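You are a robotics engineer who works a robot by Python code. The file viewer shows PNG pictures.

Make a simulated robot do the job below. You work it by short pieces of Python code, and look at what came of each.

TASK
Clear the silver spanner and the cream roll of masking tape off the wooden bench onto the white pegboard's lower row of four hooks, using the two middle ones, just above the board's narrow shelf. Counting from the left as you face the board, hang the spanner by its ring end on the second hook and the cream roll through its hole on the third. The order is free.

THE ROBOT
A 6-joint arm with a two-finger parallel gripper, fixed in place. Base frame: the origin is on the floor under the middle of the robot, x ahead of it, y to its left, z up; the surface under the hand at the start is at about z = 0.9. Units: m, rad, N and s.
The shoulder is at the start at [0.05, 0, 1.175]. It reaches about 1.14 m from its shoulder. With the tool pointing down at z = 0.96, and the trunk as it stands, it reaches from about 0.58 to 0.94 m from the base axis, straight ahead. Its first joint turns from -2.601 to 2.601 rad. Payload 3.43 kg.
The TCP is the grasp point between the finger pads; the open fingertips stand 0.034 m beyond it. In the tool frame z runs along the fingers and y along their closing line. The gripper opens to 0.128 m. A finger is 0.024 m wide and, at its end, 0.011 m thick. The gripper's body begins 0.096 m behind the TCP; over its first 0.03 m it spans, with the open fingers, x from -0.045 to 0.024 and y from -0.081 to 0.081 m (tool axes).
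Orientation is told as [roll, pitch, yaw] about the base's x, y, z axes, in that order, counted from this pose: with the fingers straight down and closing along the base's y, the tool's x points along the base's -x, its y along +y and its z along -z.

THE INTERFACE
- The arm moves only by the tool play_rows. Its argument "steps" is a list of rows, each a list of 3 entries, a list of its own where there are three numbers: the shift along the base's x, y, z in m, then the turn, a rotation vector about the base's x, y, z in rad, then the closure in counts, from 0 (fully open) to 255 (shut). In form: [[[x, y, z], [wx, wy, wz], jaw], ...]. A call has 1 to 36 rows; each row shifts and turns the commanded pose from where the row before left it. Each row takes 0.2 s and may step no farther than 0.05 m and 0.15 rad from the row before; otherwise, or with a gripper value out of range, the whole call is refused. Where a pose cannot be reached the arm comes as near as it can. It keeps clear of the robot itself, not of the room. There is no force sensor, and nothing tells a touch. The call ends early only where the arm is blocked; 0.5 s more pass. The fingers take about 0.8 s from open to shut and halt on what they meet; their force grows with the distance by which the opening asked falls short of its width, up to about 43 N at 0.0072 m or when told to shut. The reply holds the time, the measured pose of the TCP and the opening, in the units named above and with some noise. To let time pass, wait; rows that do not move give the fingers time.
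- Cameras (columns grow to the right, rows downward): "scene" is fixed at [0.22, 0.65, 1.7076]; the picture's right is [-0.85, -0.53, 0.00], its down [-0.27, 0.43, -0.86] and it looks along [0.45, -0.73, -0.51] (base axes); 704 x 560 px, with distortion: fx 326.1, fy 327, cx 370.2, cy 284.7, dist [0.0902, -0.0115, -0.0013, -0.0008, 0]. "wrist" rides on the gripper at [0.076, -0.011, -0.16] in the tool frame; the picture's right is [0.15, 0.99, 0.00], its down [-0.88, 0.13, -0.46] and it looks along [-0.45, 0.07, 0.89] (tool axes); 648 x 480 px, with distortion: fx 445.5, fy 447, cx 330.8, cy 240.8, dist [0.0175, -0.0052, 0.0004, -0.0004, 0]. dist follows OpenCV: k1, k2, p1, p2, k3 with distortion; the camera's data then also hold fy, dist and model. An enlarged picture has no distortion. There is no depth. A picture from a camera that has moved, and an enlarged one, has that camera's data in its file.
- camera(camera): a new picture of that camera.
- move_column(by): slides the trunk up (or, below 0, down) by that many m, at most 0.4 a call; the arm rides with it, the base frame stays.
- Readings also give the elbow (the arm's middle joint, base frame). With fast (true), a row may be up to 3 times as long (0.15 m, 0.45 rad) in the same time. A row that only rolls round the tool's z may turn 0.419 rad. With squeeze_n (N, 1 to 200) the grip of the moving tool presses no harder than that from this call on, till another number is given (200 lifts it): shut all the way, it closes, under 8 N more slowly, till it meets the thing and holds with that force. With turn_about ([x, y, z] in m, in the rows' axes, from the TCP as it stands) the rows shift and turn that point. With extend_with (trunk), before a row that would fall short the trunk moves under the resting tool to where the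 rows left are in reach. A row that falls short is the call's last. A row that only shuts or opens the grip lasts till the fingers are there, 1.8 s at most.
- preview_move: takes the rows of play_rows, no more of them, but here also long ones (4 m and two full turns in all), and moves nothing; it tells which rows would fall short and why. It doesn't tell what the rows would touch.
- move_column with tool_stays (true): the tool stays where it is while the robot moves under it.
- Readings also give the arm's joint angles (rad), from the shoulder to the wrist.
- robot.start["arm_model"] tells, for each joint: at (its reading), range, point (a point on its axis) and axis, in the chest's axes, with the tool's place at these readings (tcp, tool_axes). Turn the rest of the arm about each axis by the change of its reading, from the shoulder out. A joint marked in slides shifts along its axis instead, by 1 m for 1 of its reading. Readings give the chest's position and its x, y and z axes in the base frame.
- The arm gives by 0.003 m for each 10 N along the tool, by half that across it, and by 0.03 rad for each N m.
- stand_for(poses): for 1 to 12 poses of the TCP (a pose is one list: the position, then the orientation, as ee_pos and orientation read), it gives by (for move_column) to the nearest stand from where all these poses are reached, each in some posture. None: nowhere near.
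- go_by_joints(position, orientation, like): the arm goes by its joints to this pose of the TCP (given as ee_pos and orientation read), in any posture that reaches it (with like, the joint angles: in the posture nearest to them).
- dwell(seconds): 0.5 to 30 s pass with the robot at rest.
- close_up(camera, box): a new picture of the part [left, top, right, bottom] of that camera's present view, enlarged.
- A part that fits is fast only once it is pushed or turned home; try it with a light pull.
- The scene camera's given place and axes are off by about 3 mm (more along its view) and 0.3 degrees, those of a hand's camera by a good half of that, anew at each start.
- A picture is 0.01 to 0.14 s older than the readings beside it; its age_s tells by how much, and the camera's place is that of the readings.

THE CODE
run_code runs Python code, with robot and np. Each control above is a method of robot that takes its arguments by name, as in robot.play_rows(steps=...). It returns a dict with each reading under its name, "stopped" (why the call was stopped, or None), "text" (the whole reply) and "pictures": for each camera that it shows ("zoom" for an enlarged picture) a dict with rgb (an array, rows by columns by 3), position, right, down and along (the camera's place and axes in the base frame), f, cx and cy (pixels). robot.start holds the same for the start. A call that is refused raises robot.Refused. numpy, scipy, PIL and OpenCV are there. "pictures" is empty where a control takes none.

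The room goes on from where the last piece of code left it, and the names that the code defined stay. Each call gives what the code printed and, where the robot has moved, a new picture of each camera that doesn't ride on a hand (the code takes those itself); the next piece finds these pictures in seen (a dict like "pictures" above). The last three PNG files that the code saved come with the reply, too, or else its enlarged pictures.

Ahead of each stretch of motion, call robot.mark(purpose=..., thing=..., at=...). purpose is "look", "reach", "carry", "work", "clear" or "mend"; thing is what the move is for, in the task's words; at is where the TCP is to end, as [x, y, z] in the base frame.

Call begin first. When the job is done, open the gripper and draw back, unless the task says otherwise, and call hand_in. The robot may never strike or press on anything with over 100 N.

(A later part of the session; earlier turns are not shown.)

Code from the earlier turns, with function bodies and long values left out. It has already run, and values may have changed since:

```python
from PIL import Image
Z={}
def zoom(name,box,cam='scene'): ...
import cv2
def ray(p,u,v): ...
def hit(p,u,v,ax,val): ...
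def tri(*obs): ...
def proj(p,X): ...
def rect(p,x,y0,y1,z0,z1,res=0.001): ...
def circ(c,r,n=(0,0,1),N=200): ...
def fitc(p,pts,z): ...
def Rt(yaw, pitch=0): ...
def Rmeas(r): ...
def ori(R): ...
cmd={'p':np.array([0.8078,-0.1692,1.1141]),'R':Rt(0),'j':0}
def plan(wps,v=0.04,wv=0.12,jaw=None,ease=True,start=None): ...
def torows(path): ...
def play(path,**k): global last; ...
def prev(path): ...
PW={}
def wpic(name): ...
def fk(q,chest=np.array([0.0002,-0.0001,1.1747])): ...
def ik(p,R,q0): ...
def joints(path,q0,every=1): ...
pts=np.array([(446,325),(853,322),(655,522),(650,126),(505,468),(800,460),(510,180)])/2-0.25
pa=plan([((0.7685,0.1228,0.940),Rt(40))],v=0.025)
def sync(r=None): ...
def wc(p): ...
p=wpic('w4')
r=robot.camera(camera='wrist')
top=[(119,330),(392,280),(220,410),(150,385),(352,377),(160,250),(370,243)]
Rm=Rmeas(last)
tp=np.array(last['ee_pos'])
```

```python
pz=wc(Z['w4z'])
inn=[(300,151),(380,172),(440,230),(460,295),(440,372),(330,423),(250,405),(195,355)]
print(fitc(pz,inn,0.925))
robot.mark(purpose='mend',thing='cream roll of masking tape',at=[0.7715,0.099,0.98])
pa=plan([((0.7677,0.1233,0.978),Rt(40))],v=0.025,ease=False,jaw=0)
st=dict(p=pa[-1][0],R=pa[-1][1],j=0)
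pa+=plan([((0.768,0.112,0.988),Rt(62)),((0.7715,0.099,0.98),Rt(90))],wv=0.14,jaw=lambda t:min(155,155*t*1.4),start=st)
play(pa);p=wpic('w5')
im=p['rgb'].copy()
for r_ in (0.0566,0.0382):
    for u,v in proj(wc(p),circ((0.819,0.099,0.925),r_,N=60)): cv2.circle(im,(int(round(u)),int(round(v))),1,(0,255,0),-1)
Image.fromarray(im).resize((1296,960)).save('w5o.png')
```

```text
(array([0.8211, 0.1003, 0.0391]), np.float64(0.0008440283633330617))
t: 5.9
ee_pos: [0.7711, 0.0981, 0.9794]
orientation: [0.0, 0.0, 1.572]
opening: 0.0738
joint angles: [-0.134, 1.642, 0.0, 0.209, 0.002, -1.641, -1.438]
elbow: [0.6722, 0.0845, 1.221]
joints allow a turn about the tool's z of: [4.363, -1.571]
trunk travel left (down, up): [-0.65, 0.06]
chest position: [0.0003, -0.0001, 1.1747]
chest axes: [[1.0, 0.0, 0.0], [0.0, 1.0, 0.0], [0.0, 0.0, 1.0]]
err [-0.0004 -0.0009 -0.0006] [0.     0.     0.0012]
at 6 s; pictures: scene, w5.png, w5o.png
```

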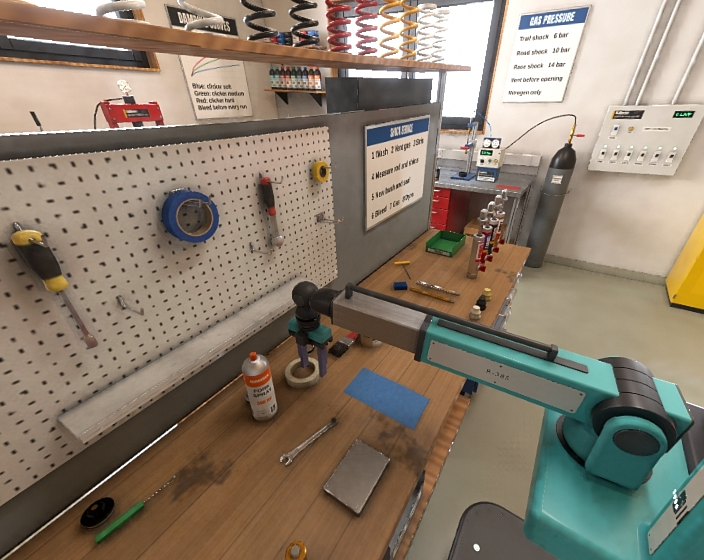

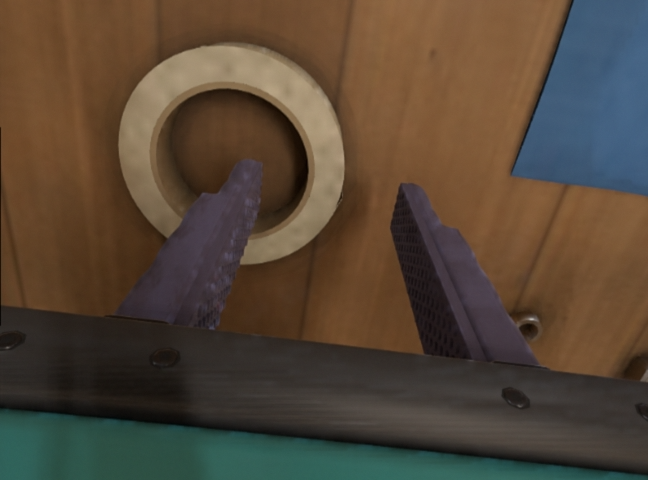

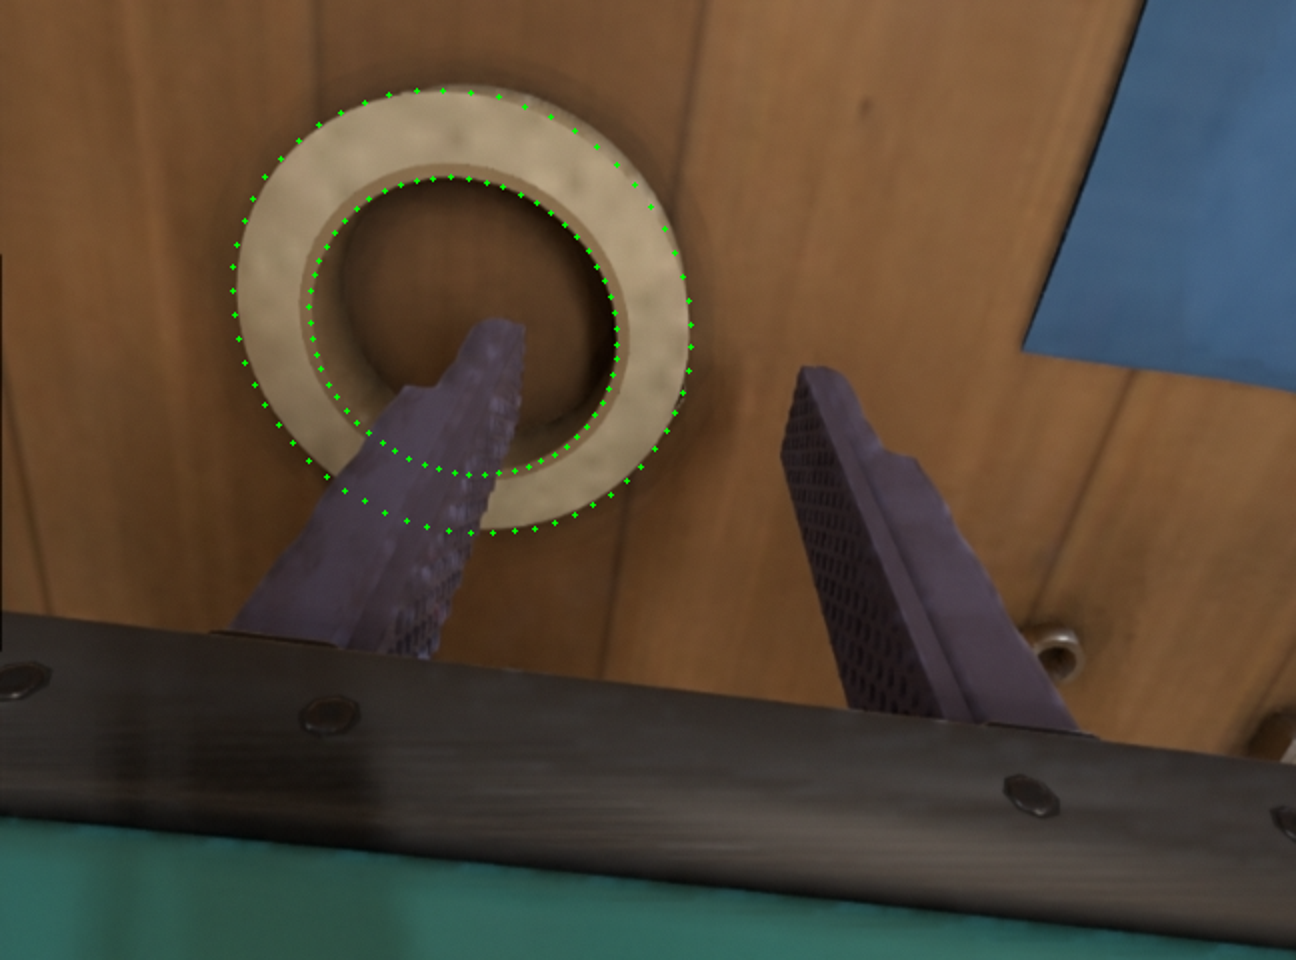

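```python
robot.mark(purpose='reach',thing='cream roll of masking tape',at=[0.7718,0.099,0.938])
pa=plan([((0.7718,0.099,0.938),Rt(90))],v=0.018)
r=play(pa)
if not r['stopped']:
    play([(cmd['p'],cmd['R'],255)],squeeze_n=30)
p=wpic('w6');rgrasp=last
```

```text
t: 7.6
ee_pos: [0.7703, 0.0981, 0.9386]
orientation: [0.0, 0.0, 1.572]
opening: 0.05
joint angles: [-0.134, 1.583, 0.0, 0.208, 0.002, -1.583, -1.438]
elbow: [0.6705, 0.0859, 1.1821]
joints allow a turn about the tool's z of: [4.363, -1.571]
trunk travel left (down, up): [-0.65, 0.06]
chest position: [0.0002, -0.0001, 1.1747]
chest axes: [[1.0, 0.0, 0.0001], [0.0, 1.0, 0.0], [-0.0001, 0.0, 1.0]]
err [-0.0015 -0.0009  0.0006] [0.     0.     0.0012]
t: 9.2
ee_pos: [0.7705, 0.0988, 0.9389]
orientation: [0.0, 0.0, 1.572]
opening: 0.0181
joint angles: [-0.134, 1.585, 0.0, 0.208, 0.002, -1.585, -1.438]
elbow: [0.6715, 0.0813, 1.1873]
joints allow a turn about the tool's z of: [4.363, -1.571]
trunk travel left (down, up): [-0.65, 0.06]
chest position: [0.0002, 0.0, 1.1747]
chest axes: [[1.0, 0.0, 0.0001], [0.0, 1.0, -0.0001], [-0.0001, 0.0001, 1.0]]
err [-0.0013 -0.0002  0.0009] [0.     0.     0.0012]
at 9 s; pictures: scene, w6.png
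```

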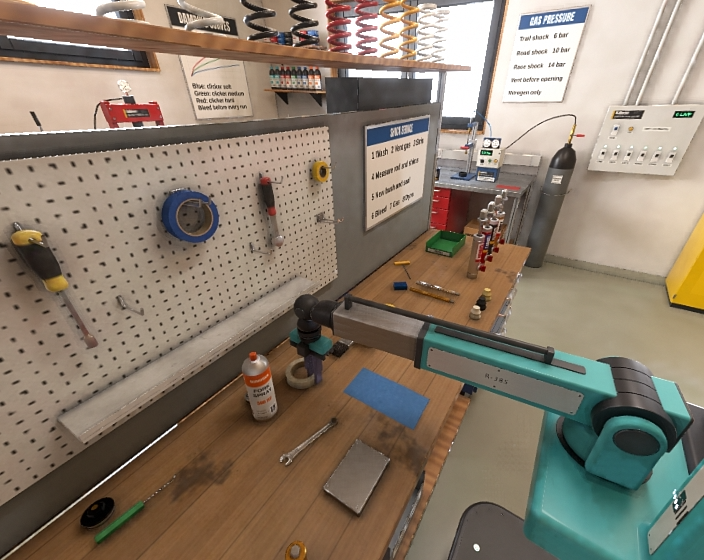

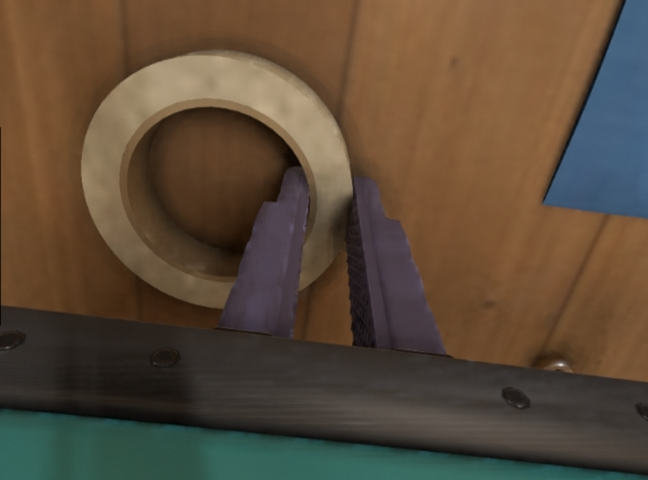

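```python
pa=plan([((0.762,0.098,0.975),Rt(90,3)),((0.733,0.094,1.05),Rt(90,28)),((0.7565,0.089,1.179),Rt(90,55)),((0.79,0.086,1.27),Rt(90,76))],v=0.04,wv=0.11)
prev(pa);q=joints(pa,last['joint angles'])
for p_,R_,j in pa: 
    c=circ(p_+R_.apply([0,-0.0465,0.0385]),0.0566,R_.apply([0,0,1]));print(c[np.argmax(c[:,0])],end=' ')
pb=plan([((0.84,0.086,1.268),Rt(90,84)),((0.905,0.086,1.266),Rt(90,86)),((0.905,0.086,1.23),Rt(90,86))],start=dict(p=pa[-1][0],R=pa[-1][1],j=255))
print();joints(pb,q)
```

```text
15 every row is in reach
0 [0.7677 0.0986 0.9542] [-0.14  1.61  0.    0.2  -0.   -1.59 -1.43]
1 [0.7584 0.0976 0.9849] [-0.14  1.65 -0.    0.17 -0.01 -1.56 -1.43]
2 [0.7493 0.0967 1.0036] [-0.15  1.68 -0.    0.14 -0.03 -1.48 -1.42]
3 [0.7409 0.0958 1.0187] [-0.15  1.7   0.    0.11 -0.05 -1.4  -1.42]
4 [0.7349 0.0948 1.034 ] [-0.16  1.71 -0.    0.08 -0.06 -1.32 -1.41]
5 [0.733  0.0938 1.0533] [-0.17  1.73  0.    0.06 -0.08 -1.24 -1.4 ]
6 [0.7352 0.0928 1.0783] [-0.17  1.76 -0.    0.04 -0.1  -1.16 -1.39]
7 [0.74   0.0916 1.1069] [-0.17  1.79  0.    0.03 -0.13 -1.09 -1.38]
8 [0.7464 0.0905 1.137 ] [-0.17  1.82  0.    0.02 -0.15 -1.02 -1.37]
9 [0.7533 0.0895 1.1663] [-0.17  1.84 -0.    0.02 -0.17 -0.94 -1.36]
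10 [0.7604 0.0885 1.1932] [-0.17  1.85 -0.    0.01 -0.2  -0.86 -1.35]
11 [0.7688 0.0876 1.219 ] [-0.17  1.86 -0.    0.01 -0.23 -0.77 -1.33]
12 [0.7786 0.0868 1.2442] [-0.17  1.87 -0.    0.01 -0.26 -0.67 -1.3 ]
13 [0.7867 0.0862 1.2627] [-0.17  1.87 -0.    0.01 -0.3  -0.6  -1.28]
14 [0.79  0.086 1.27 ] [-0.17  1.87  0.    0.01 -0.31 -0.57 -1.26]
[0.8716 0.0981 0.9179] [0.8647 0.0968 0.9564] [0.858  0.0973 0.9861] [0.8508 0.0963 1.0124] [0.8448 0.0954 1.0389] [0.8419 0.0947 1.0694] [0.8419 0.0922 1.1054] [0.8433 0.0917 1.1448] [0.8453 0.0914 1.1852] [0.8469 0.0895 1.2243] [0.8475 0.0879 1.2604] [0.8486 0.0883 1.2948] [0.8503 0.0871 1.3278] [0.8517 0.0859 1.3515] [0.8523 0.0862 1.3607] 
0 [0.8051 0.086  1.2693] [-0.17  1.84 -0.    0.02 -0.34 -0.5  -1.23]
1 [0.8387 0.086  1.268 ] [-0.16  1.79  0.    0.04 -0.46 -0.36 -1.12]
2 [0.8724 0.086  1.2674] [-0.15  1.77 -0.    0.07 -0.48 -0.32 -1.09]
3 [0.905  0.086  1.2653] [-0.14  1.74  0.    0.1  -0.53 -0.28 -1.05]
4 [0.905  0.086  1.2401] [-0.14  1.7  -0.    0.1  -0.61 -0.25 -0.97]
5 [0.905 0.086 1.23 ] [-0.14  1.69  0.    0.1  -0.65 -0.23 -0.93]
at 9 s; pictures: scene
```

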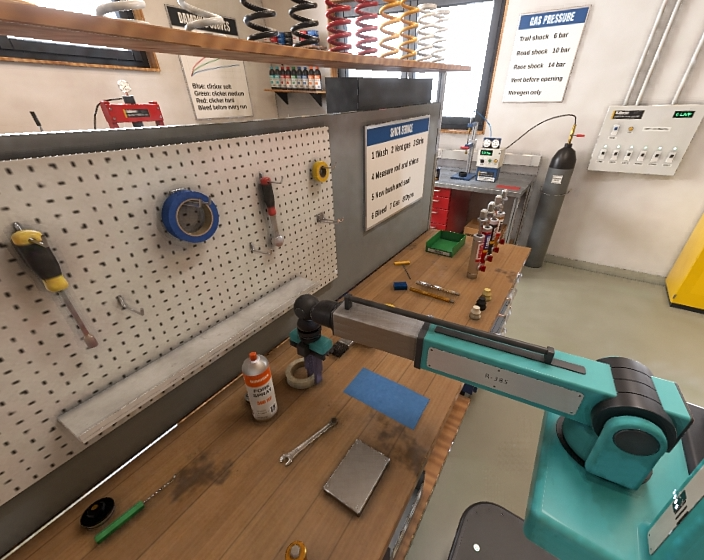

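```python
robot.mark(purpose='carry',thing='cream roll of masking tape',at=[0.905,0.086,1.23])
play(pa);p=wpic('w7');r7=last
zoom('s7',[215,200,335,296]);
```

```text
t: 12.7
ee_pos: [0.7897, 0.0862, 1.2708]
orientation: [-1.331, -0.002, 1.569]
opening: 0.0181
joint angles: [-0.171, 1.866, 0.0, 0.01, -0.319, -0.56, -1.255]
elbow: [0.454, 0.0689, 1.3015]
joints allow a turn about the tool's z of: [4.189, -1.745]
trunk travel left (down, up): [-0.65, 0.06]
chest position: [0.0003, 0.0, 1.1747]
chest axes: [[1.0, 0.0, 0.0], [0.0, 1.0, -0.0001], [0.0, 0.0001, 1.0]]
err [-0.0003  0.0002  0.0008] [ 0.002  -0.0046 -0.0018]
s7 (563, 704, 3) {'f': 1932.7, 'cx': 906.1, 'cy': 496.3}
at 13 s; pictures: scene, w7.png, s7.png
```

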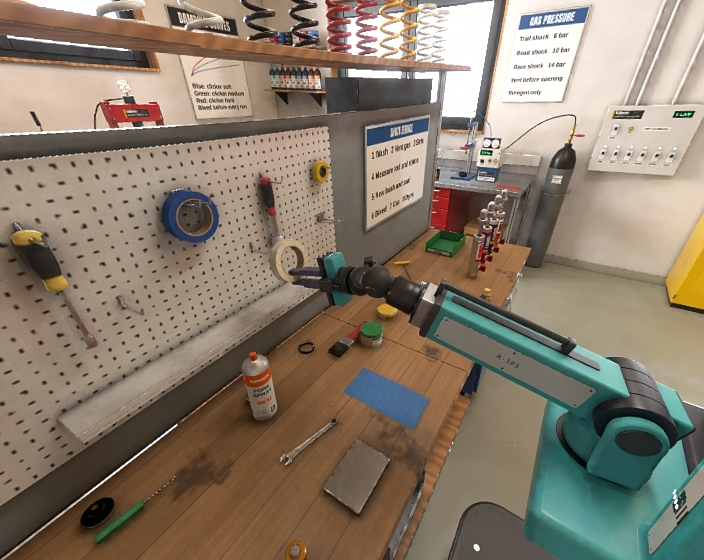

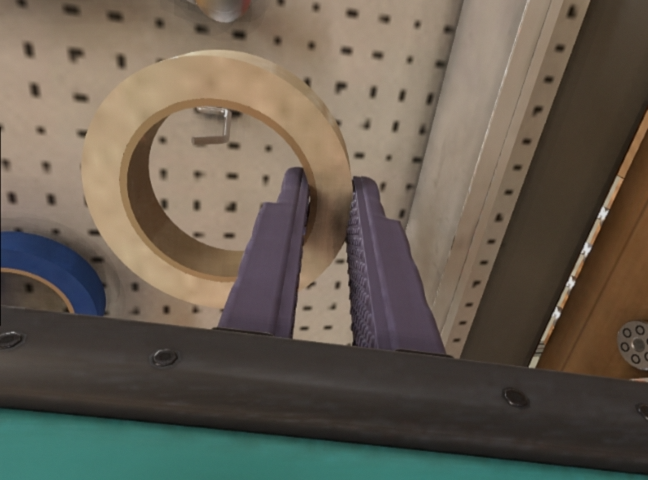

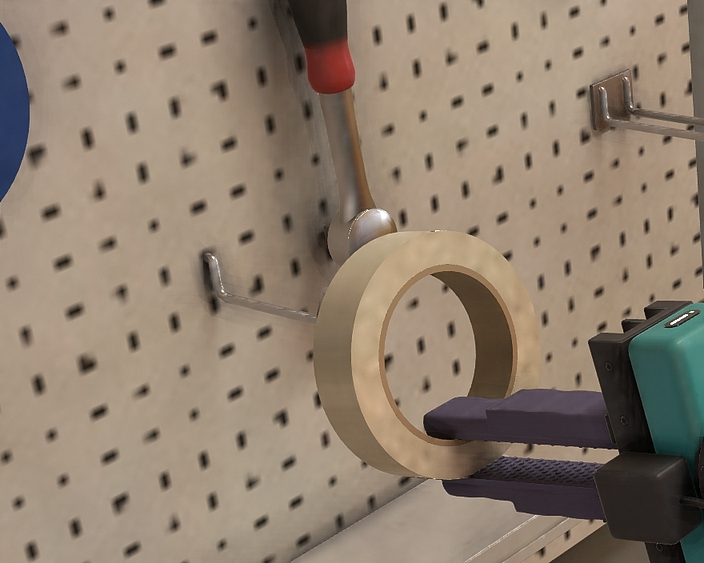

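```python
zoom('w7h',[160,85,268,165],'wrist');zoom('w7s',[380,0,648,200],'wrist');
```

```text
w7h (481, 648, 3) {'f': 2681.7, 'cx': 1024.9, 'cy': 933.6}
w7s (481, 648, 3) {'f': 1079.5, 'cx': -117.3, 'cy': 579.2}
at 13 s; pictures: w7h.png, w7s.png
```

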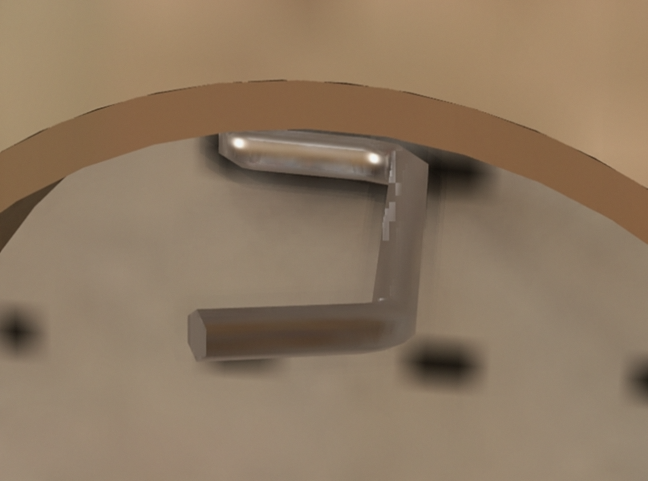

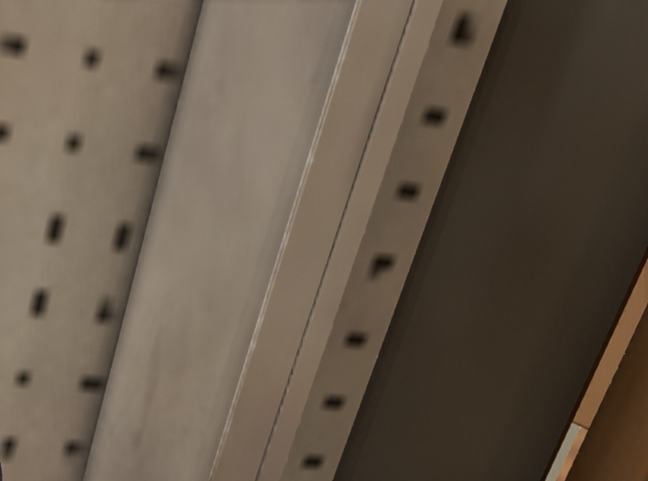

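```python
for f in (lambda p:p,wc):
    pw=f(Z['w7h'])
    for n,a,b in [('tip',(487,304),(197,335)),('bend',(470,381),(395,322)),('elbow',(208,316),(404,162)),('top',(178,217),(238,148))]:
        print(n,tri((Z['h3'],*a),(pw,*b)))
    ps=f(Z['w7s'])
    print('shelf back',hit(ps,150,215,0,0.97),'lip top',hit(ps,290,225,0,0.885),hit(ps,290,225,0,0.88))
```

```text
tip (array([0.8939, 0.0834, 1.3258]), [0.0005, 0.0005])
bend (array([0.9025, 0.0829, 1.308 ]), [0.0009, 0.0009])
elbow (array([0.972 , 0.0829, 1.3043]), [0.0006, 0.0006])
top (array([0.9744, 0.0835, 1.3237]), [0.0009, 0.0009])
shelf back [0.97   0.05   1.1418] lip top [0.885  0.0378 1.1484] [0.88   0.0373 1.1519]
tip (array([0.8931, 0.0845, 1.3249]), [0.0019, 0.0019])
bend (array([0.9016, 0.084 , 1.3071]), [0.0023, 0.0023])
elbow (array([0.9711, 0.084 , 1.3034]), [0.002, 0.002])
top (array([0.9736, 0.0846, 1.3228]), [0.0023, 0.0023])
shelf back [0.97   0.0518 1.1388] lip top [0.885  0.0396 1.1452] [0.88   0.0391 1.1487]
at 13 s; pictures: none, as the robot has not moved
```

```python
pb=plan([((0.835,0.0845,1.268),Rt(90,85)),((0.892,0.084,1.266),Rt(90,87)),((0.908,0.084,1.252),Rt(90,87)),((0.91,0.084,1.2265),Rt(90,87))],v=0.022,wv=0.08)
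play(pb);p=wpic('w8');r8=last
zoom('s8',[225,215,315,287]);
```

```text
t: 14.8
ee_pos: [0.9092, 0.085, 1.2272]
orientation: [-1.52, -0.003, 1.569]
opening: 0.0181
joint angles: [-0.136, 1.674, 0.0, 0.103, -0.735, -0.208, -0.836]
elbow: [0.563, 0.0722, 1.2296]
joints allow a turn about the tool's z of: [3.84, -2.094]
trunk travel left (down, up): [-0.65, 0.06]
chest position: [0.0003, 0.0, 1.1747]
chest axes: [[1.0, 0.0, -0.0001], [0.0, 1.0, -0.0001], [0.0001, 0.0001, 1.0]]
err [-0.0008  0.001   0.0007] [ 0.003  -0.0016 -0.0018]
s8 (563, 704, 3) {'f': 2575.5, 'cx': 1131.3, 'cy': 544.7}
at 15 s; pictures: scene, w8.png, s8.png
```

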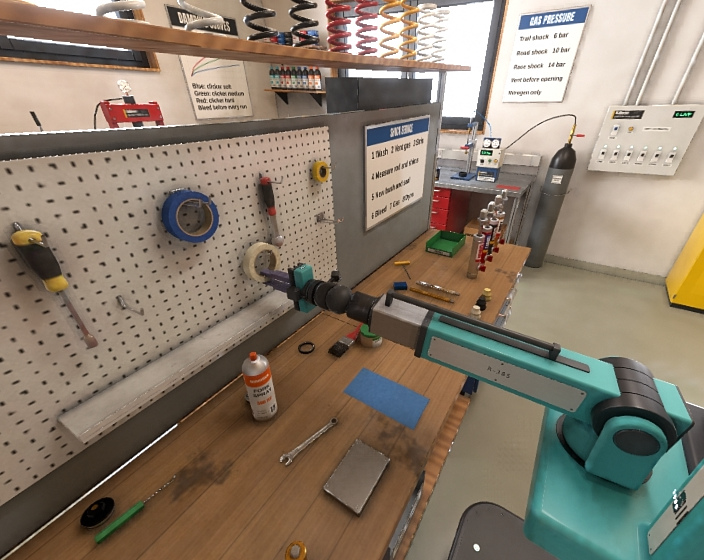

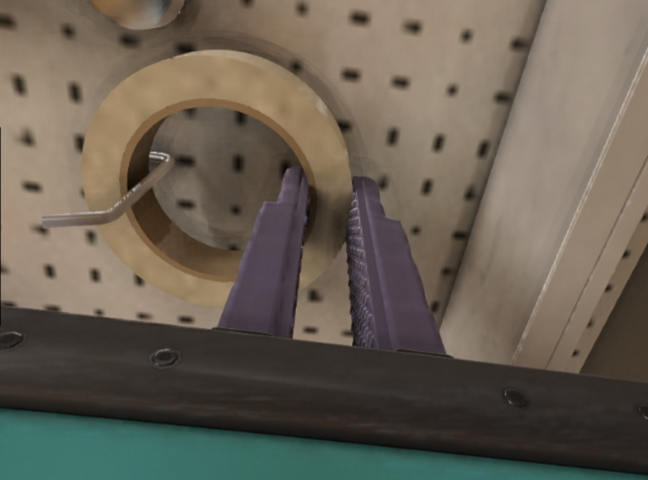

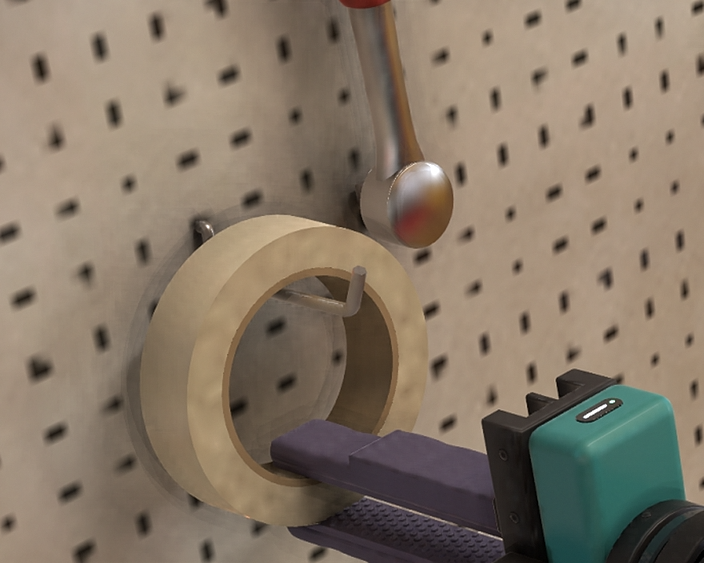

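```python
zoom('w8h',[30,130,190,250],'wrist');
pw=wc(Z['w8h'])
Rm=Rmeas(last);tp=np.array(last['ee_pos'])
im=pw['rgb'].copy()
for zz in (0.0145,0.0385):
  for u,v in proj(pw,circ(tp+Rm.apply([0,-0.0465,zz]),0.038,Rm.apply([0,0,1]),N=90)): cv2.circle(im,(int(round(u)),int(round(v))),1,(0,255,0),-1)
for u,v in proj(pw,np.array([[0.8935,0.084,1.3253],[0.902,0.0835,1.3075],[0.9715,0.0835,1.304]])): cv2.circle(im,(int(round(u)),int(round(v))),3,(255,0,0),-1)
Image.fromarray(im).save('w8o.png')
```

```text
w8h (481, 648, 3) {'f': 1796.4, 'cx': 1208.9, 'cy': 444.1}
at 15 s; pictures: w8h.png, w8o.png
```

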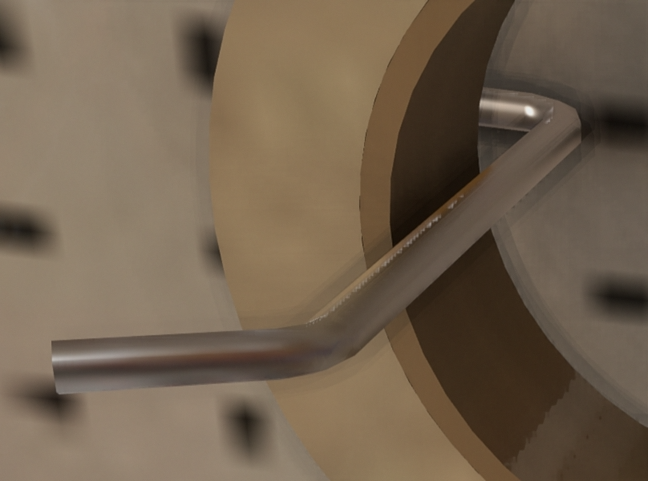

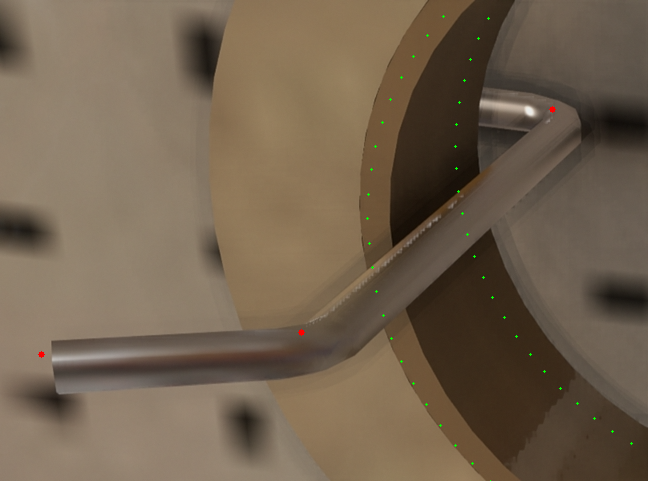

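```python
V=np.array([(306,274),(307,232),(332,186),(373,154),(419,143),(457,155),(477,191),(475,234),(452,280),(411,311),(365,322),(325,309)])
pw=wc(Z['ws1'])
print(tri((Z['e'],559,148),(pw,*V.mean(0))))
for z in (0.906,0.908,0.91): print(z,fitc(pw,V,z),fitc(pw,[(272,270),(300,185),(400,110),(511,200),(470,303),(360,356),(300,335)],z))
a=hit(pw,477,191,2,0.908);
for z in (0.899,0.9,0.901,0.902):print(z,proj(pw,[a[0],a[1],z]))
zoom('e2',[270,405,350,469]);zoom('e3',[275,440,310,468]);
for uv in [(559,148),(100,487),(145,518),(380,287),(235,397)]:print(hit(Z['e2'],*uv,2,0.907))
```

```text
(array([0.6257, 0.1888, 0.9077]), [0.0001, 0.0001])
0.906 (array([0.6251, 0.1896, 0.0076]), np.float64(0.00013119638617840792)) (array([0.6251, 0.1897, 0.0104]), np.float64(0.00024188365189091628))
0.908 (array([0.6258, 0.1887, 0.0075]), np.float64(0.00013016453534356667)) (array([0.6258, 0.1888, 0.0103]), np.float64(0.000239981252977476))
0.91 (array([0.6265, 0.1877, 0.0075]), np.float64(0.0001291326845061884)) (array([0.6265, 0.1878, 0.0102]), np.float64(0.000238078854093271))
0.899 [[420.1228 179.3367]]
0.9 [[426.2234 180.599 ]]
0.901 [[432.3688 181.8706]]
0.902 [[438.5592 183.1515]]
e2 (563, 704, 3) {'f': 2917.2, 'cx': 879.2, 'cy': -1047.9}
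e3 (563, 704, 3) {'f': 5367.7, 'cx': 1596.7, 'cy': -2427.6}
[0.6262 0.1884 0.907 ]
[0.6693 0.3473 0.907 ]
[0.6519 0.3472 0.907 ]
[0.6427 0.2563 0.907 ]
[0.6555 0.3064 0.907 ]
at 15 s; pictures: e2.png, e3.png
```

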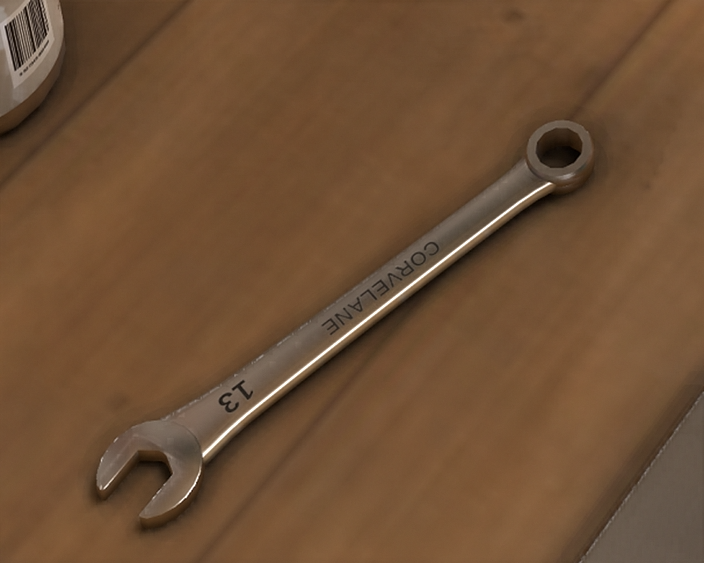

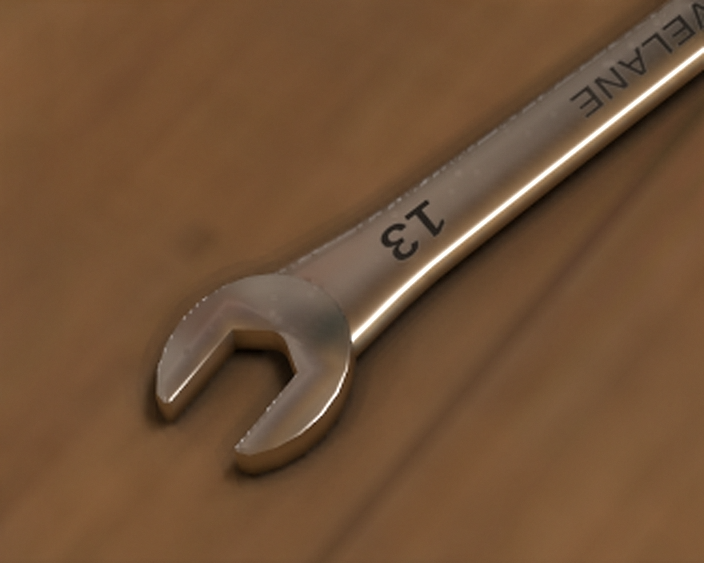

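```python
def line_xz(obs):
    A=[];b=[]
    for p,u,v in obs:
        o,d=ray(p,u,v);n=np.array([d[2],-d[0]]);n/=np.linalg.norm(n);A.append(n);b.append(n@o[[0,2]])
    x=np.linalg.lstsq(np.array(A),np.array(b),rcond=None)[0];return x,np.array(A)@x-b
zoom('w8s',[430,180,648,380],'wrist');zoom('sh',[120,340,200,404]);
def opened(w): return 255*(1-w/0.128)
p0=[(cmd['p'],cmd['R'],opened(0.042))]
st=dict(p=cmd['p'],R=cmd['R'],j=opened(0.042))
pc=plan([((0.85,0.084,1.2295),Rt(90,85)),((0.79,0.115,1.20),Rt(88,68)),((0.69,0.20,1.07),Rt(81,27)),((0.642,0.236,0.995),Rt(76.1,3)),((0.6385,0.2392,0.975),Rt(76.1,0))],v=0.04,wv=0.125,start=st,jaw=lambda t:opened(0.042))
prev(p0+pc);q=joints(pc,last['joint angles'])
```

```text
w8s (481, 648, 3) {'f': 1077.3, 'cx': -144.6, 'cy': 146.4}
sh (563, 704, 3) {'f': 2937.5, 'cx': 2168.6, 'cy': -476.4}
17 every row is in reach
0 [0.8932 0.084  1.2282] [-0.14  1.68  0.    0.09 -0.68 -0.22 -0.89]
1 [0.8556 0.084  1.2295] [-0.15  1.7  -0.    0.05 -0.61 -0.26 -0.97]
2 [0.827  0.0897 1.2245] [-0.17  1.74  0.    0.03 -0.44 -0.4  -1.12]
3 [0.8041 0.1047 1.2106] [-0.2   1.77  0.    0.02 -0.38 -0.54 -1.16]
4 [0.784  0.119  1.1954] [-0.23  1.8  -0.    0.02 -0.34 -0.69 -1.17]
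5 [0.7656 0.1328 1.1778] [-0.26  1.81 -0.    0.02 -0.32 -0.82 -1.15]
6 [0.7485 0.1472 1.1573] [-0.29  1.82  0.    0.02 -0.3  -0.94 -1.13]
7 [0.7324 0.1619 1.1349] [-0.32  1.81  0.    0.03 -0.27 -1.05 -1.11]
8 [0.7172 0.1761 1.1117] [-0.34  1.8  -0.    0.04 -0.24 -1.16 -1.09]
9 [0.7025 0.1895 1.0888] [-0.35  1.79 -0.    0.05 -0.2  -1.25 -1.07]
10 [0.688  0.2015 1.0672] [-0.36  1.77 -0.    0.06 -0.16 -1.34 -1.04]
11 [0.6731 0.2127 1.0484] [-0.38  1.75  0.    0.07 -0.13 -1.43 -1.01]
12 [0.6587 0.2232 1.0299] [-0.39  1.73 -0.    0.08 -0.09 -1.52 -0.98]
13 [0.6466 0.2322 1.0082] [-0.39  1.7  -0.    0.1  -0.04 -1.6  -0.95]
14 [0.6401 0.2377 0.9861] [-0.39  1.66  0.    0.11 -0.01 -1.64 -0.94]
15 [0.6385 0.2392 0.975 ] [-0.39  1.64 -0.    0.12 -0.   -1.64 -0.94]
at 15 s; pictures: scene, w8s.png, sh.png
```

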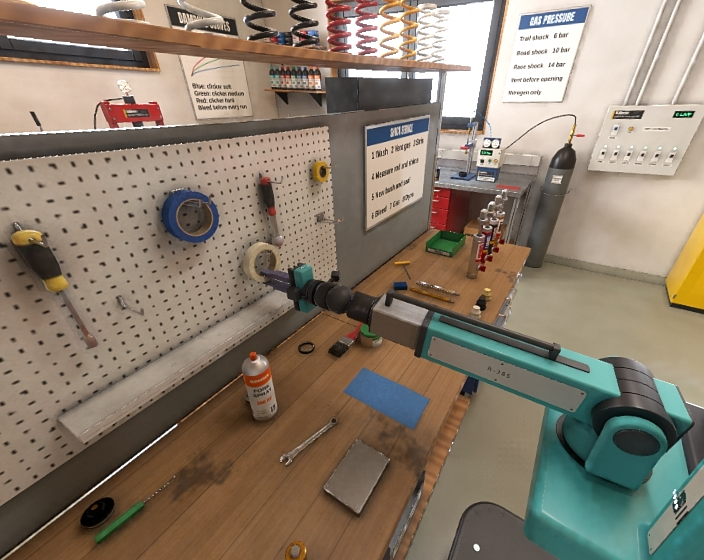

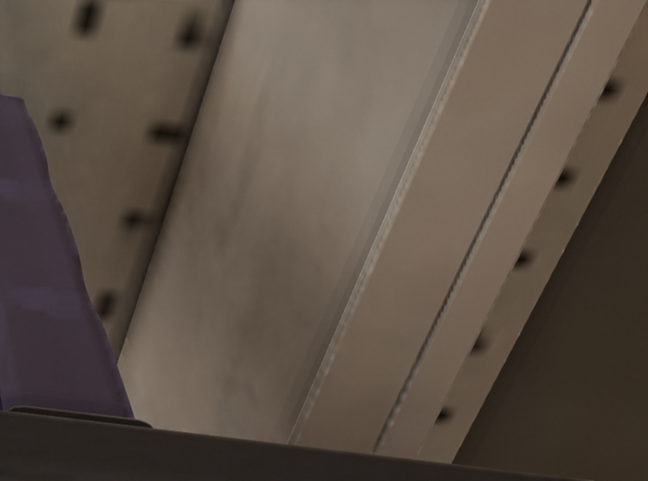

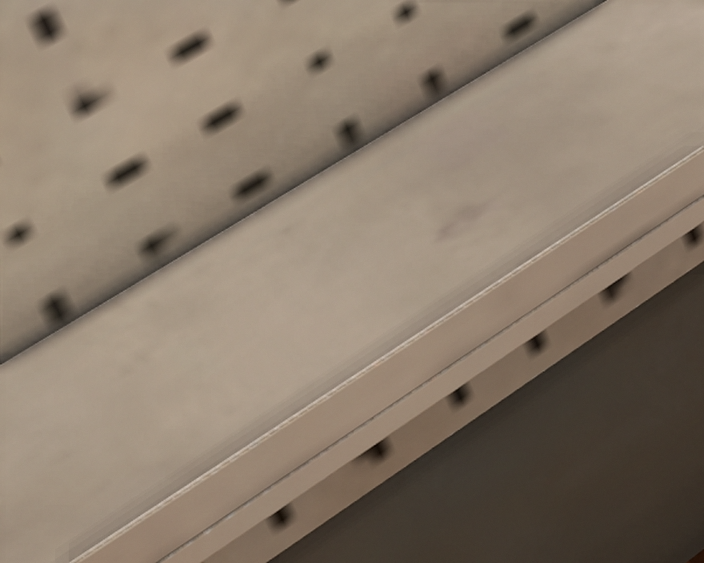

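```python
print('back',line_xz([(Z['sh'],300,182),(wc(Z['w8s']),175,185),(wc(Z['w7s']),150,215)]))
print('lip',line_xz([(Z['sh'],400,349),(wc(Z['w8s']),385,235),(wc(Z['w7s']),290,225)]))
robot.mark(purpose='clear',thing='cream roll of masking tape',at=[0.8556,0.084,1.2295])
play(p0+pc[:2])
robot.mark(purpose='reach',thing='silver spanner',at=[0.6385,0.2392,0.935])
if not last['stopped']:
    play(pc[2:])
p=wpic('w9');r9=last
zoom('s9',[225,215,315,287]);zoom('w9z',[200,20,460,320],'wrist');
```

```text
back (array([0.9907, 1.1286]), array([ 0.0002,  0.0006, -0.0008]))
lip (array([0.897 , 1.1366]), array([ 0.0001, -0.0004,  0.0003]))
t: 16.4
ee_pos: [0.8567, 0.0833, 1.231]
orientation: [-1.488, -0.005, 1.569]
opening: 0.0421
joint angles: [-0.148, 1.705, 0.0, 0.052, -0.609, -0.264, -0.96]
elbow: [0.5135, 0.0689, 1.2384]
joints allow a turn about the tool's z of: [4.014, -2.094]
trunk travel left (down, up): [-0.65, 0.06]
chest position: [0.0006, -0.0001, 1.1747]
chest axes: [[1.0, 0.0, -0.0003], [0.0, 1.0, 0.0], [0.0003, 0.0, 1.0]]
err [ 0.0011 -0.0007  0.0015] [ 0.005  -0.0005 -0.0018]
t: 19.5
ee_pos: [0.6377, 0.2367, 0.9752]
orientation: [-0.003, 0.005, 1.327]
opening: 0.0421
joint angles: [-0.387, 1.644, 0.0, 0.115, -0.005, -1.642, -0.939]
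elbow: [0.5455, 0.2009, 1.2148]
joints allow a turn about the tool's z of: [3.84, -1.92]
trunk travel left (down, up): [-0.65, 0.06]
chest position: [0.0003, -0.0001, 1.1748]
chest axes: [[1.0, 0.0, 0.0], [0.0, 1.0, 0.0], [0.0, 0.0, 1.0]]
err [-0.0008 -0.0025  0.0002] [-0.0056 -0.0017 -0.0012]
s9 (563, 704, 3) {'f': 2575.5, 'cx': 1131.3, 'cy': 544.7}
w9z (481, 648, 3) {'f': 718.9, 'cx': 325.1, 'cy': 353.8}
at 20 s; pictures: scene, w9.png, s9.png, w9z.png
```

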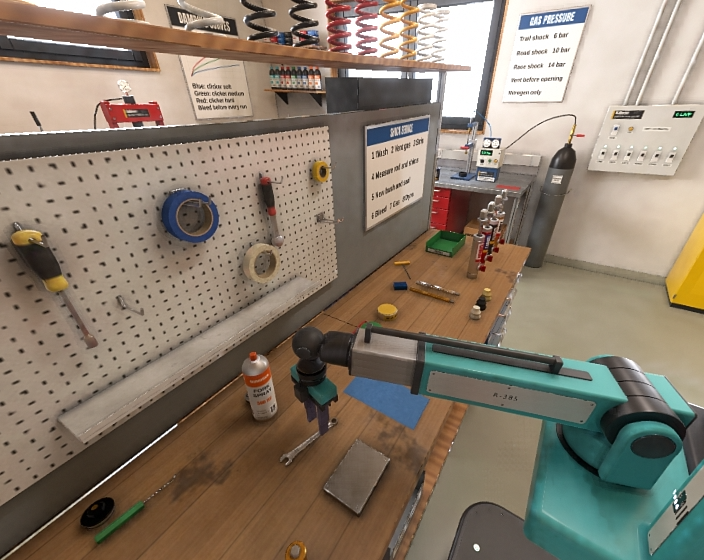

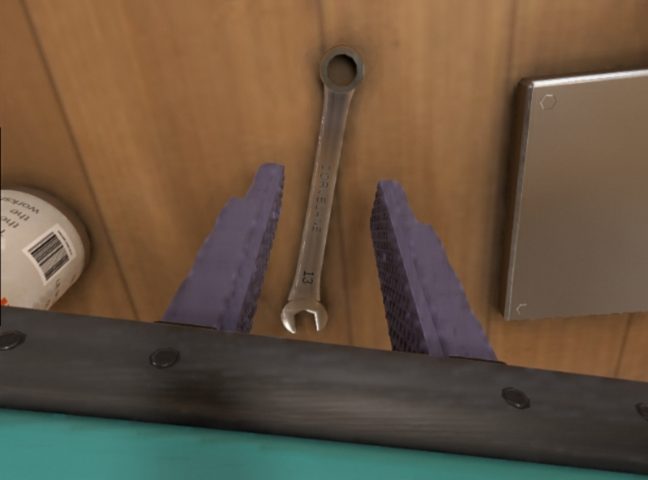

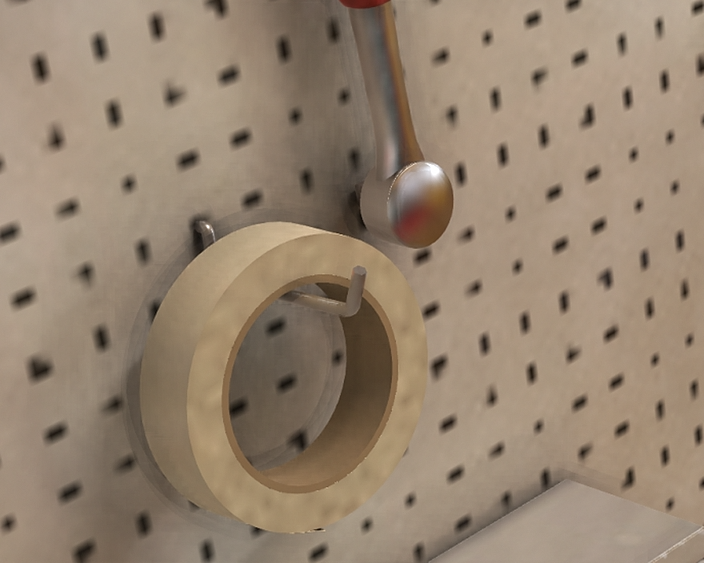

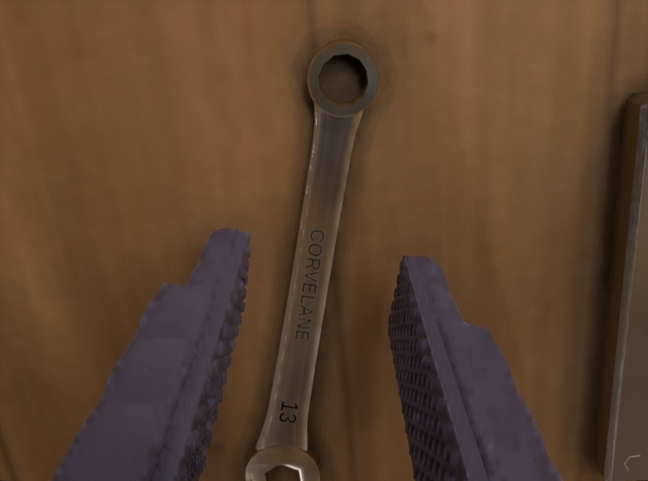

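```python
pw=wc(Z['w9z']);Rm=Rmeas(last);tp=np.array(last['ee_pos'])
for n,uv,z in [('ring',(343,79),0.9085),('s1',(336,150),0.906),('s2',(310,280),0.906),('s3',(292,390),0.906),('L',(300,225),0.904),('R',(339,228),0.904)]:
    X=hit(pw,*uv,2,z);print(n,X,Rm.inv().apply(X-tp))
zoom('w9r',[288,30,396,110],'wrist');
```

```text
ring [0.6259 0.1884 0.9085] [0.0494 0.     0.0669]
s1 [0.6298 0.2093 0.906 ] [0.0281 0.0012 0.0693]
s2 [0.6426 0.2518 0.906 ] [-0.0162 -0.0009  0.0691]
s3 [0.6539 0.2941 0.906 ] [-0.06   -0.0016  0.0689]
L [0.644  0.2329 0.904 ] [ 0.0018 -0.0068  0.0712]
R [0.6312 0.2352 0.904 ] [0.0027 0.0062 0.0712]
w9r (481, 648, 3) {'f': 2675.6, 'cx': 256.7, 'cy': 1260.5}
at 20 s; pictures: w9r.png
```

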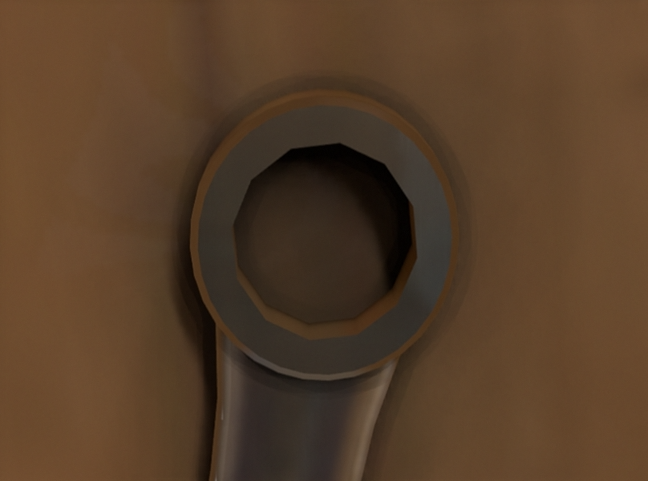

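```python
pa=plan([((0.6388,0.2402,0.9347),Rt(76.6))],v=0.016,jaw=opened(0.034))
r=play(pa)
p=wpic('w10')
if not r['stopped']:
    x=hit(wc(p),*proj(wc(p),[0.6259,0.1884,0.9085])[0],2,0.9085);print(proj(wc(p),[0.6259,0.1884,0.9085]))
```

```text
t: 21.2
ee_pos: [0.637, 0.2394, 0.9337]
orientation: [-0.004, 0.005, 1.335]
opening: 0.0392
joint angles: [-0.389, 1.58, 0.0, 0.115, -0.005, -1.58, -0.946]
elbow: [0.5464, 0.2012, 1.1785]
joints allow a turn about the tool's z of: [3.84, -1.92]
trunk travel left (down, up): [-0.65, 0.06]
chest position: [0.0002, -0.0001, 1.1747]
chest axes: [[1.0, 0.0, 0.0001], [0.0, 1.0, 0.0], [-0.0001, 0.0, 1.0]]
err [-0.0018 -0.0008 -0.001 ] [-0.0058 -0.0027 -0.0019]
[[343.9397  78.2757]]
at 21 s; pictures: scene, w10.png
```

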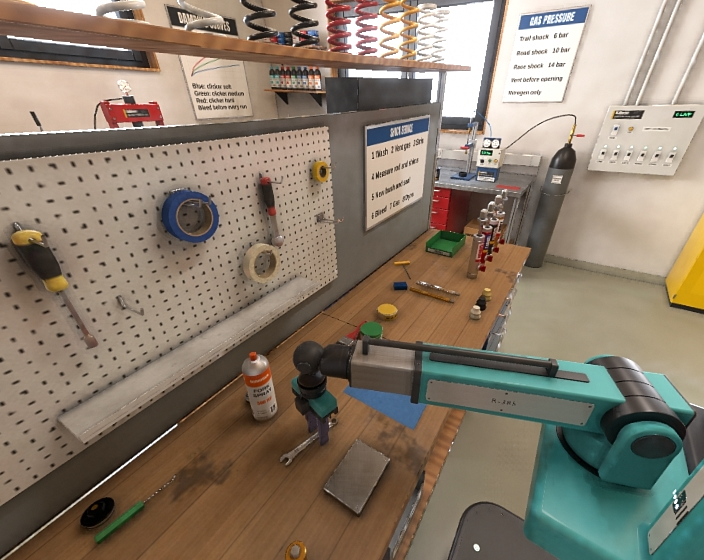

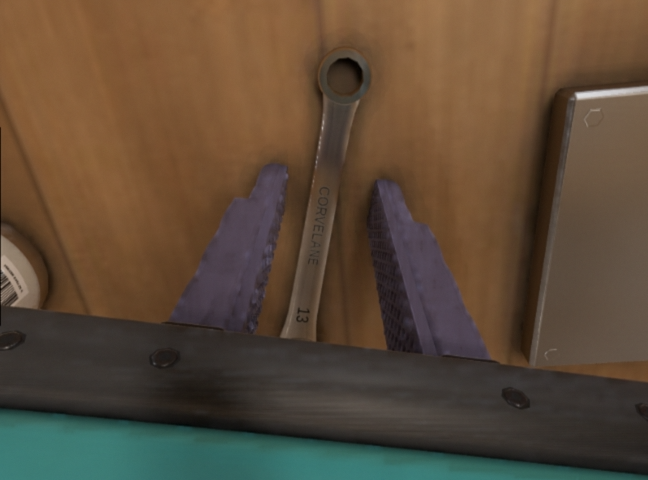

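```python
play([(cmd['p'],cmd['R'],255)],squeeze_n=40);rg=last
p=wpic('w11');zoom('w11r',[288,36,396,116],'wrist');zoom('w11f',[260,140,400,244],'wrist')
ringT=np.array([0.052,0,0.030])
def pose(ring,pitch,yaw=180):
    R=Rt(yaw,pitch);return (np.array(ring)-R.apply(ringT),R)
pre=pose((0.879,0.417,1.353),25)
pd=plan([((0.640,0.243,0.975),Rt(79,0)),((0.675,0.31,1.15),Rt(128,12)),((0.755,0.395,1.335),Rt(172,23)),pre],v=0.04,wv=0.13)
prev(pd);q=joints(pd,last['joint angles'],2)
pe=plan([pose((0.892,0.417,1.326),27),pose((0.901,0.417,1.308),56),pose((0.92,0.417,1.307),72),pose((0.94,0.417,1.303),88)],start=dict(p=pre[0],R=pre[1],j=255))
joints(pe,q);prev(pd+pe)
```

```text
t: 21.8
ee_pos: [0.6369, 0.2395, 0.9335]
orientation: [-0.004, 0.005, 1.335]
opening: 0.012
joint angles: [-0.389, 1.58, 0.0, 0.115, -0.005, -1.58, -0.946]
elbow: [0.5464, 0.2012, 1.1785]
joints allow a turn about the tool's z of: [3.84, -1.92]
trunk travel left (down, up): [-0.65, 0.06]
chest position: [0.0002, -0.0001, 1.1748]
chest axes: [[1.0, 0.0, 0.0001], [0.0, 1.0, 0.0], [-0.0001, 0.0, 1.0]]
err [-0.0019 -0.0007 -0.0012] [-0.0058 -0.0027 -0.0019]
w11r (481, 648, 3) {'f': 2675.6, 'cx': 256.7, 'cy': 1224.7}
w11f (481, 648, 3) {'f': 2062.9, 'cx': 327.4, 'cy': 465.7}
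18 every row is in reach
0 [0.6392 0.2411 0.9518] [-0.39  1.61  0.    0.12 -0.   -1.61 -0.97]
2 [0.6433 0.2505 1.0148] [-0.41  1.7   0.    0.12 -0.03 -1.67 -1.14]
4 [0.6517 0.2681 1.0629] [-0.44  1.78 -0.    0.13 -0.06 -1.7  -1.35]
6 [0.6632 0.2902 1.1075] [-0.47  1.84 -0.    0.15 -0.09 -1.7  -1.57]
8 [0.6769 0.3129 1.1571] [-0.5   1.9  -0.    0.17 -0.11 -1.71 -1.79]
10 [0.6943 0.3384 1.2197] [-0.54  1.97  0.    0.21 -0.16 -1.74 -2.01]
12 [0.7185 0.3664 1.284 ] [-0.56  2.03  0.    0.25 -0.2  -1.74 -2.24]
14 [0.7521 0.3932 1.3325] [-0.58  2.06  0.    0.3  -0.22 -1.72 -2.48]
16 [0.8085 0.4139 1.3558] [-0.56  2.05  0.    0.35 -0.23 -1.68 -2.63]
17 [0.8192 0.417  1.3582] [-0.56  2.05  0.    0.36 -0.23 -1.67 -2.65]
0 [0.826  0.417  1.3431] [-0.56  2.03  0.    0.36 -0.23 -1.64 -2.65]
1 [0.8352 0.417  1.3194] [-0.56  2.   -0.    0.34 -0.28 -1.54 -2.63]
2 [0.8385 0.417  1.3064] [-0.58  1.98  0.    0.31 -0.34 -1.42 -2.61]
3 [0.8407 0.417  1.2966] [-0.59  1.95 -0.    0.29 -0.41 -1.31 -2.58]
4 [0.843  0.417  1.2888] [-0.6   1.93  0.    0.26 -0.48 -1.2  -2.53]
5 [0.8471 0.417  1.2816] [-0.61  1.9   0.    0.24 -0.57 -1.09 -2.48]
6 [0.856  0.417  1.2752] [-0.62  1.86  0.    0.23 -0.67 -0.98 -2.41]
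7 [0.8688 0.417  1.2698] [-0.62  1.82  0.    0.23 -0.78 -0.87 -2.32]
8 [0.8812 0.417  1.264 ] [-0.61  1.78  0.    0.22 -0.93 -0.77 -2.2 ]
9 [0.894  0.417  1.2582] [-0.61  1.73 -0.    0.22 -1.11 -0.68 -2.04]
10 [0.9041 0.417  1.2538] [-0.6   1.7   0.    0.22 -1.27 -0.63 -1.89]
11 [0.9082 0.417  1.2521] [-0.6   1.69  0.    0.23 -1.34 -0.62 -1.82]
30 every row is in reach
at 22 s; pictures: scene, w11.png, w11r.png, w11f.png
```

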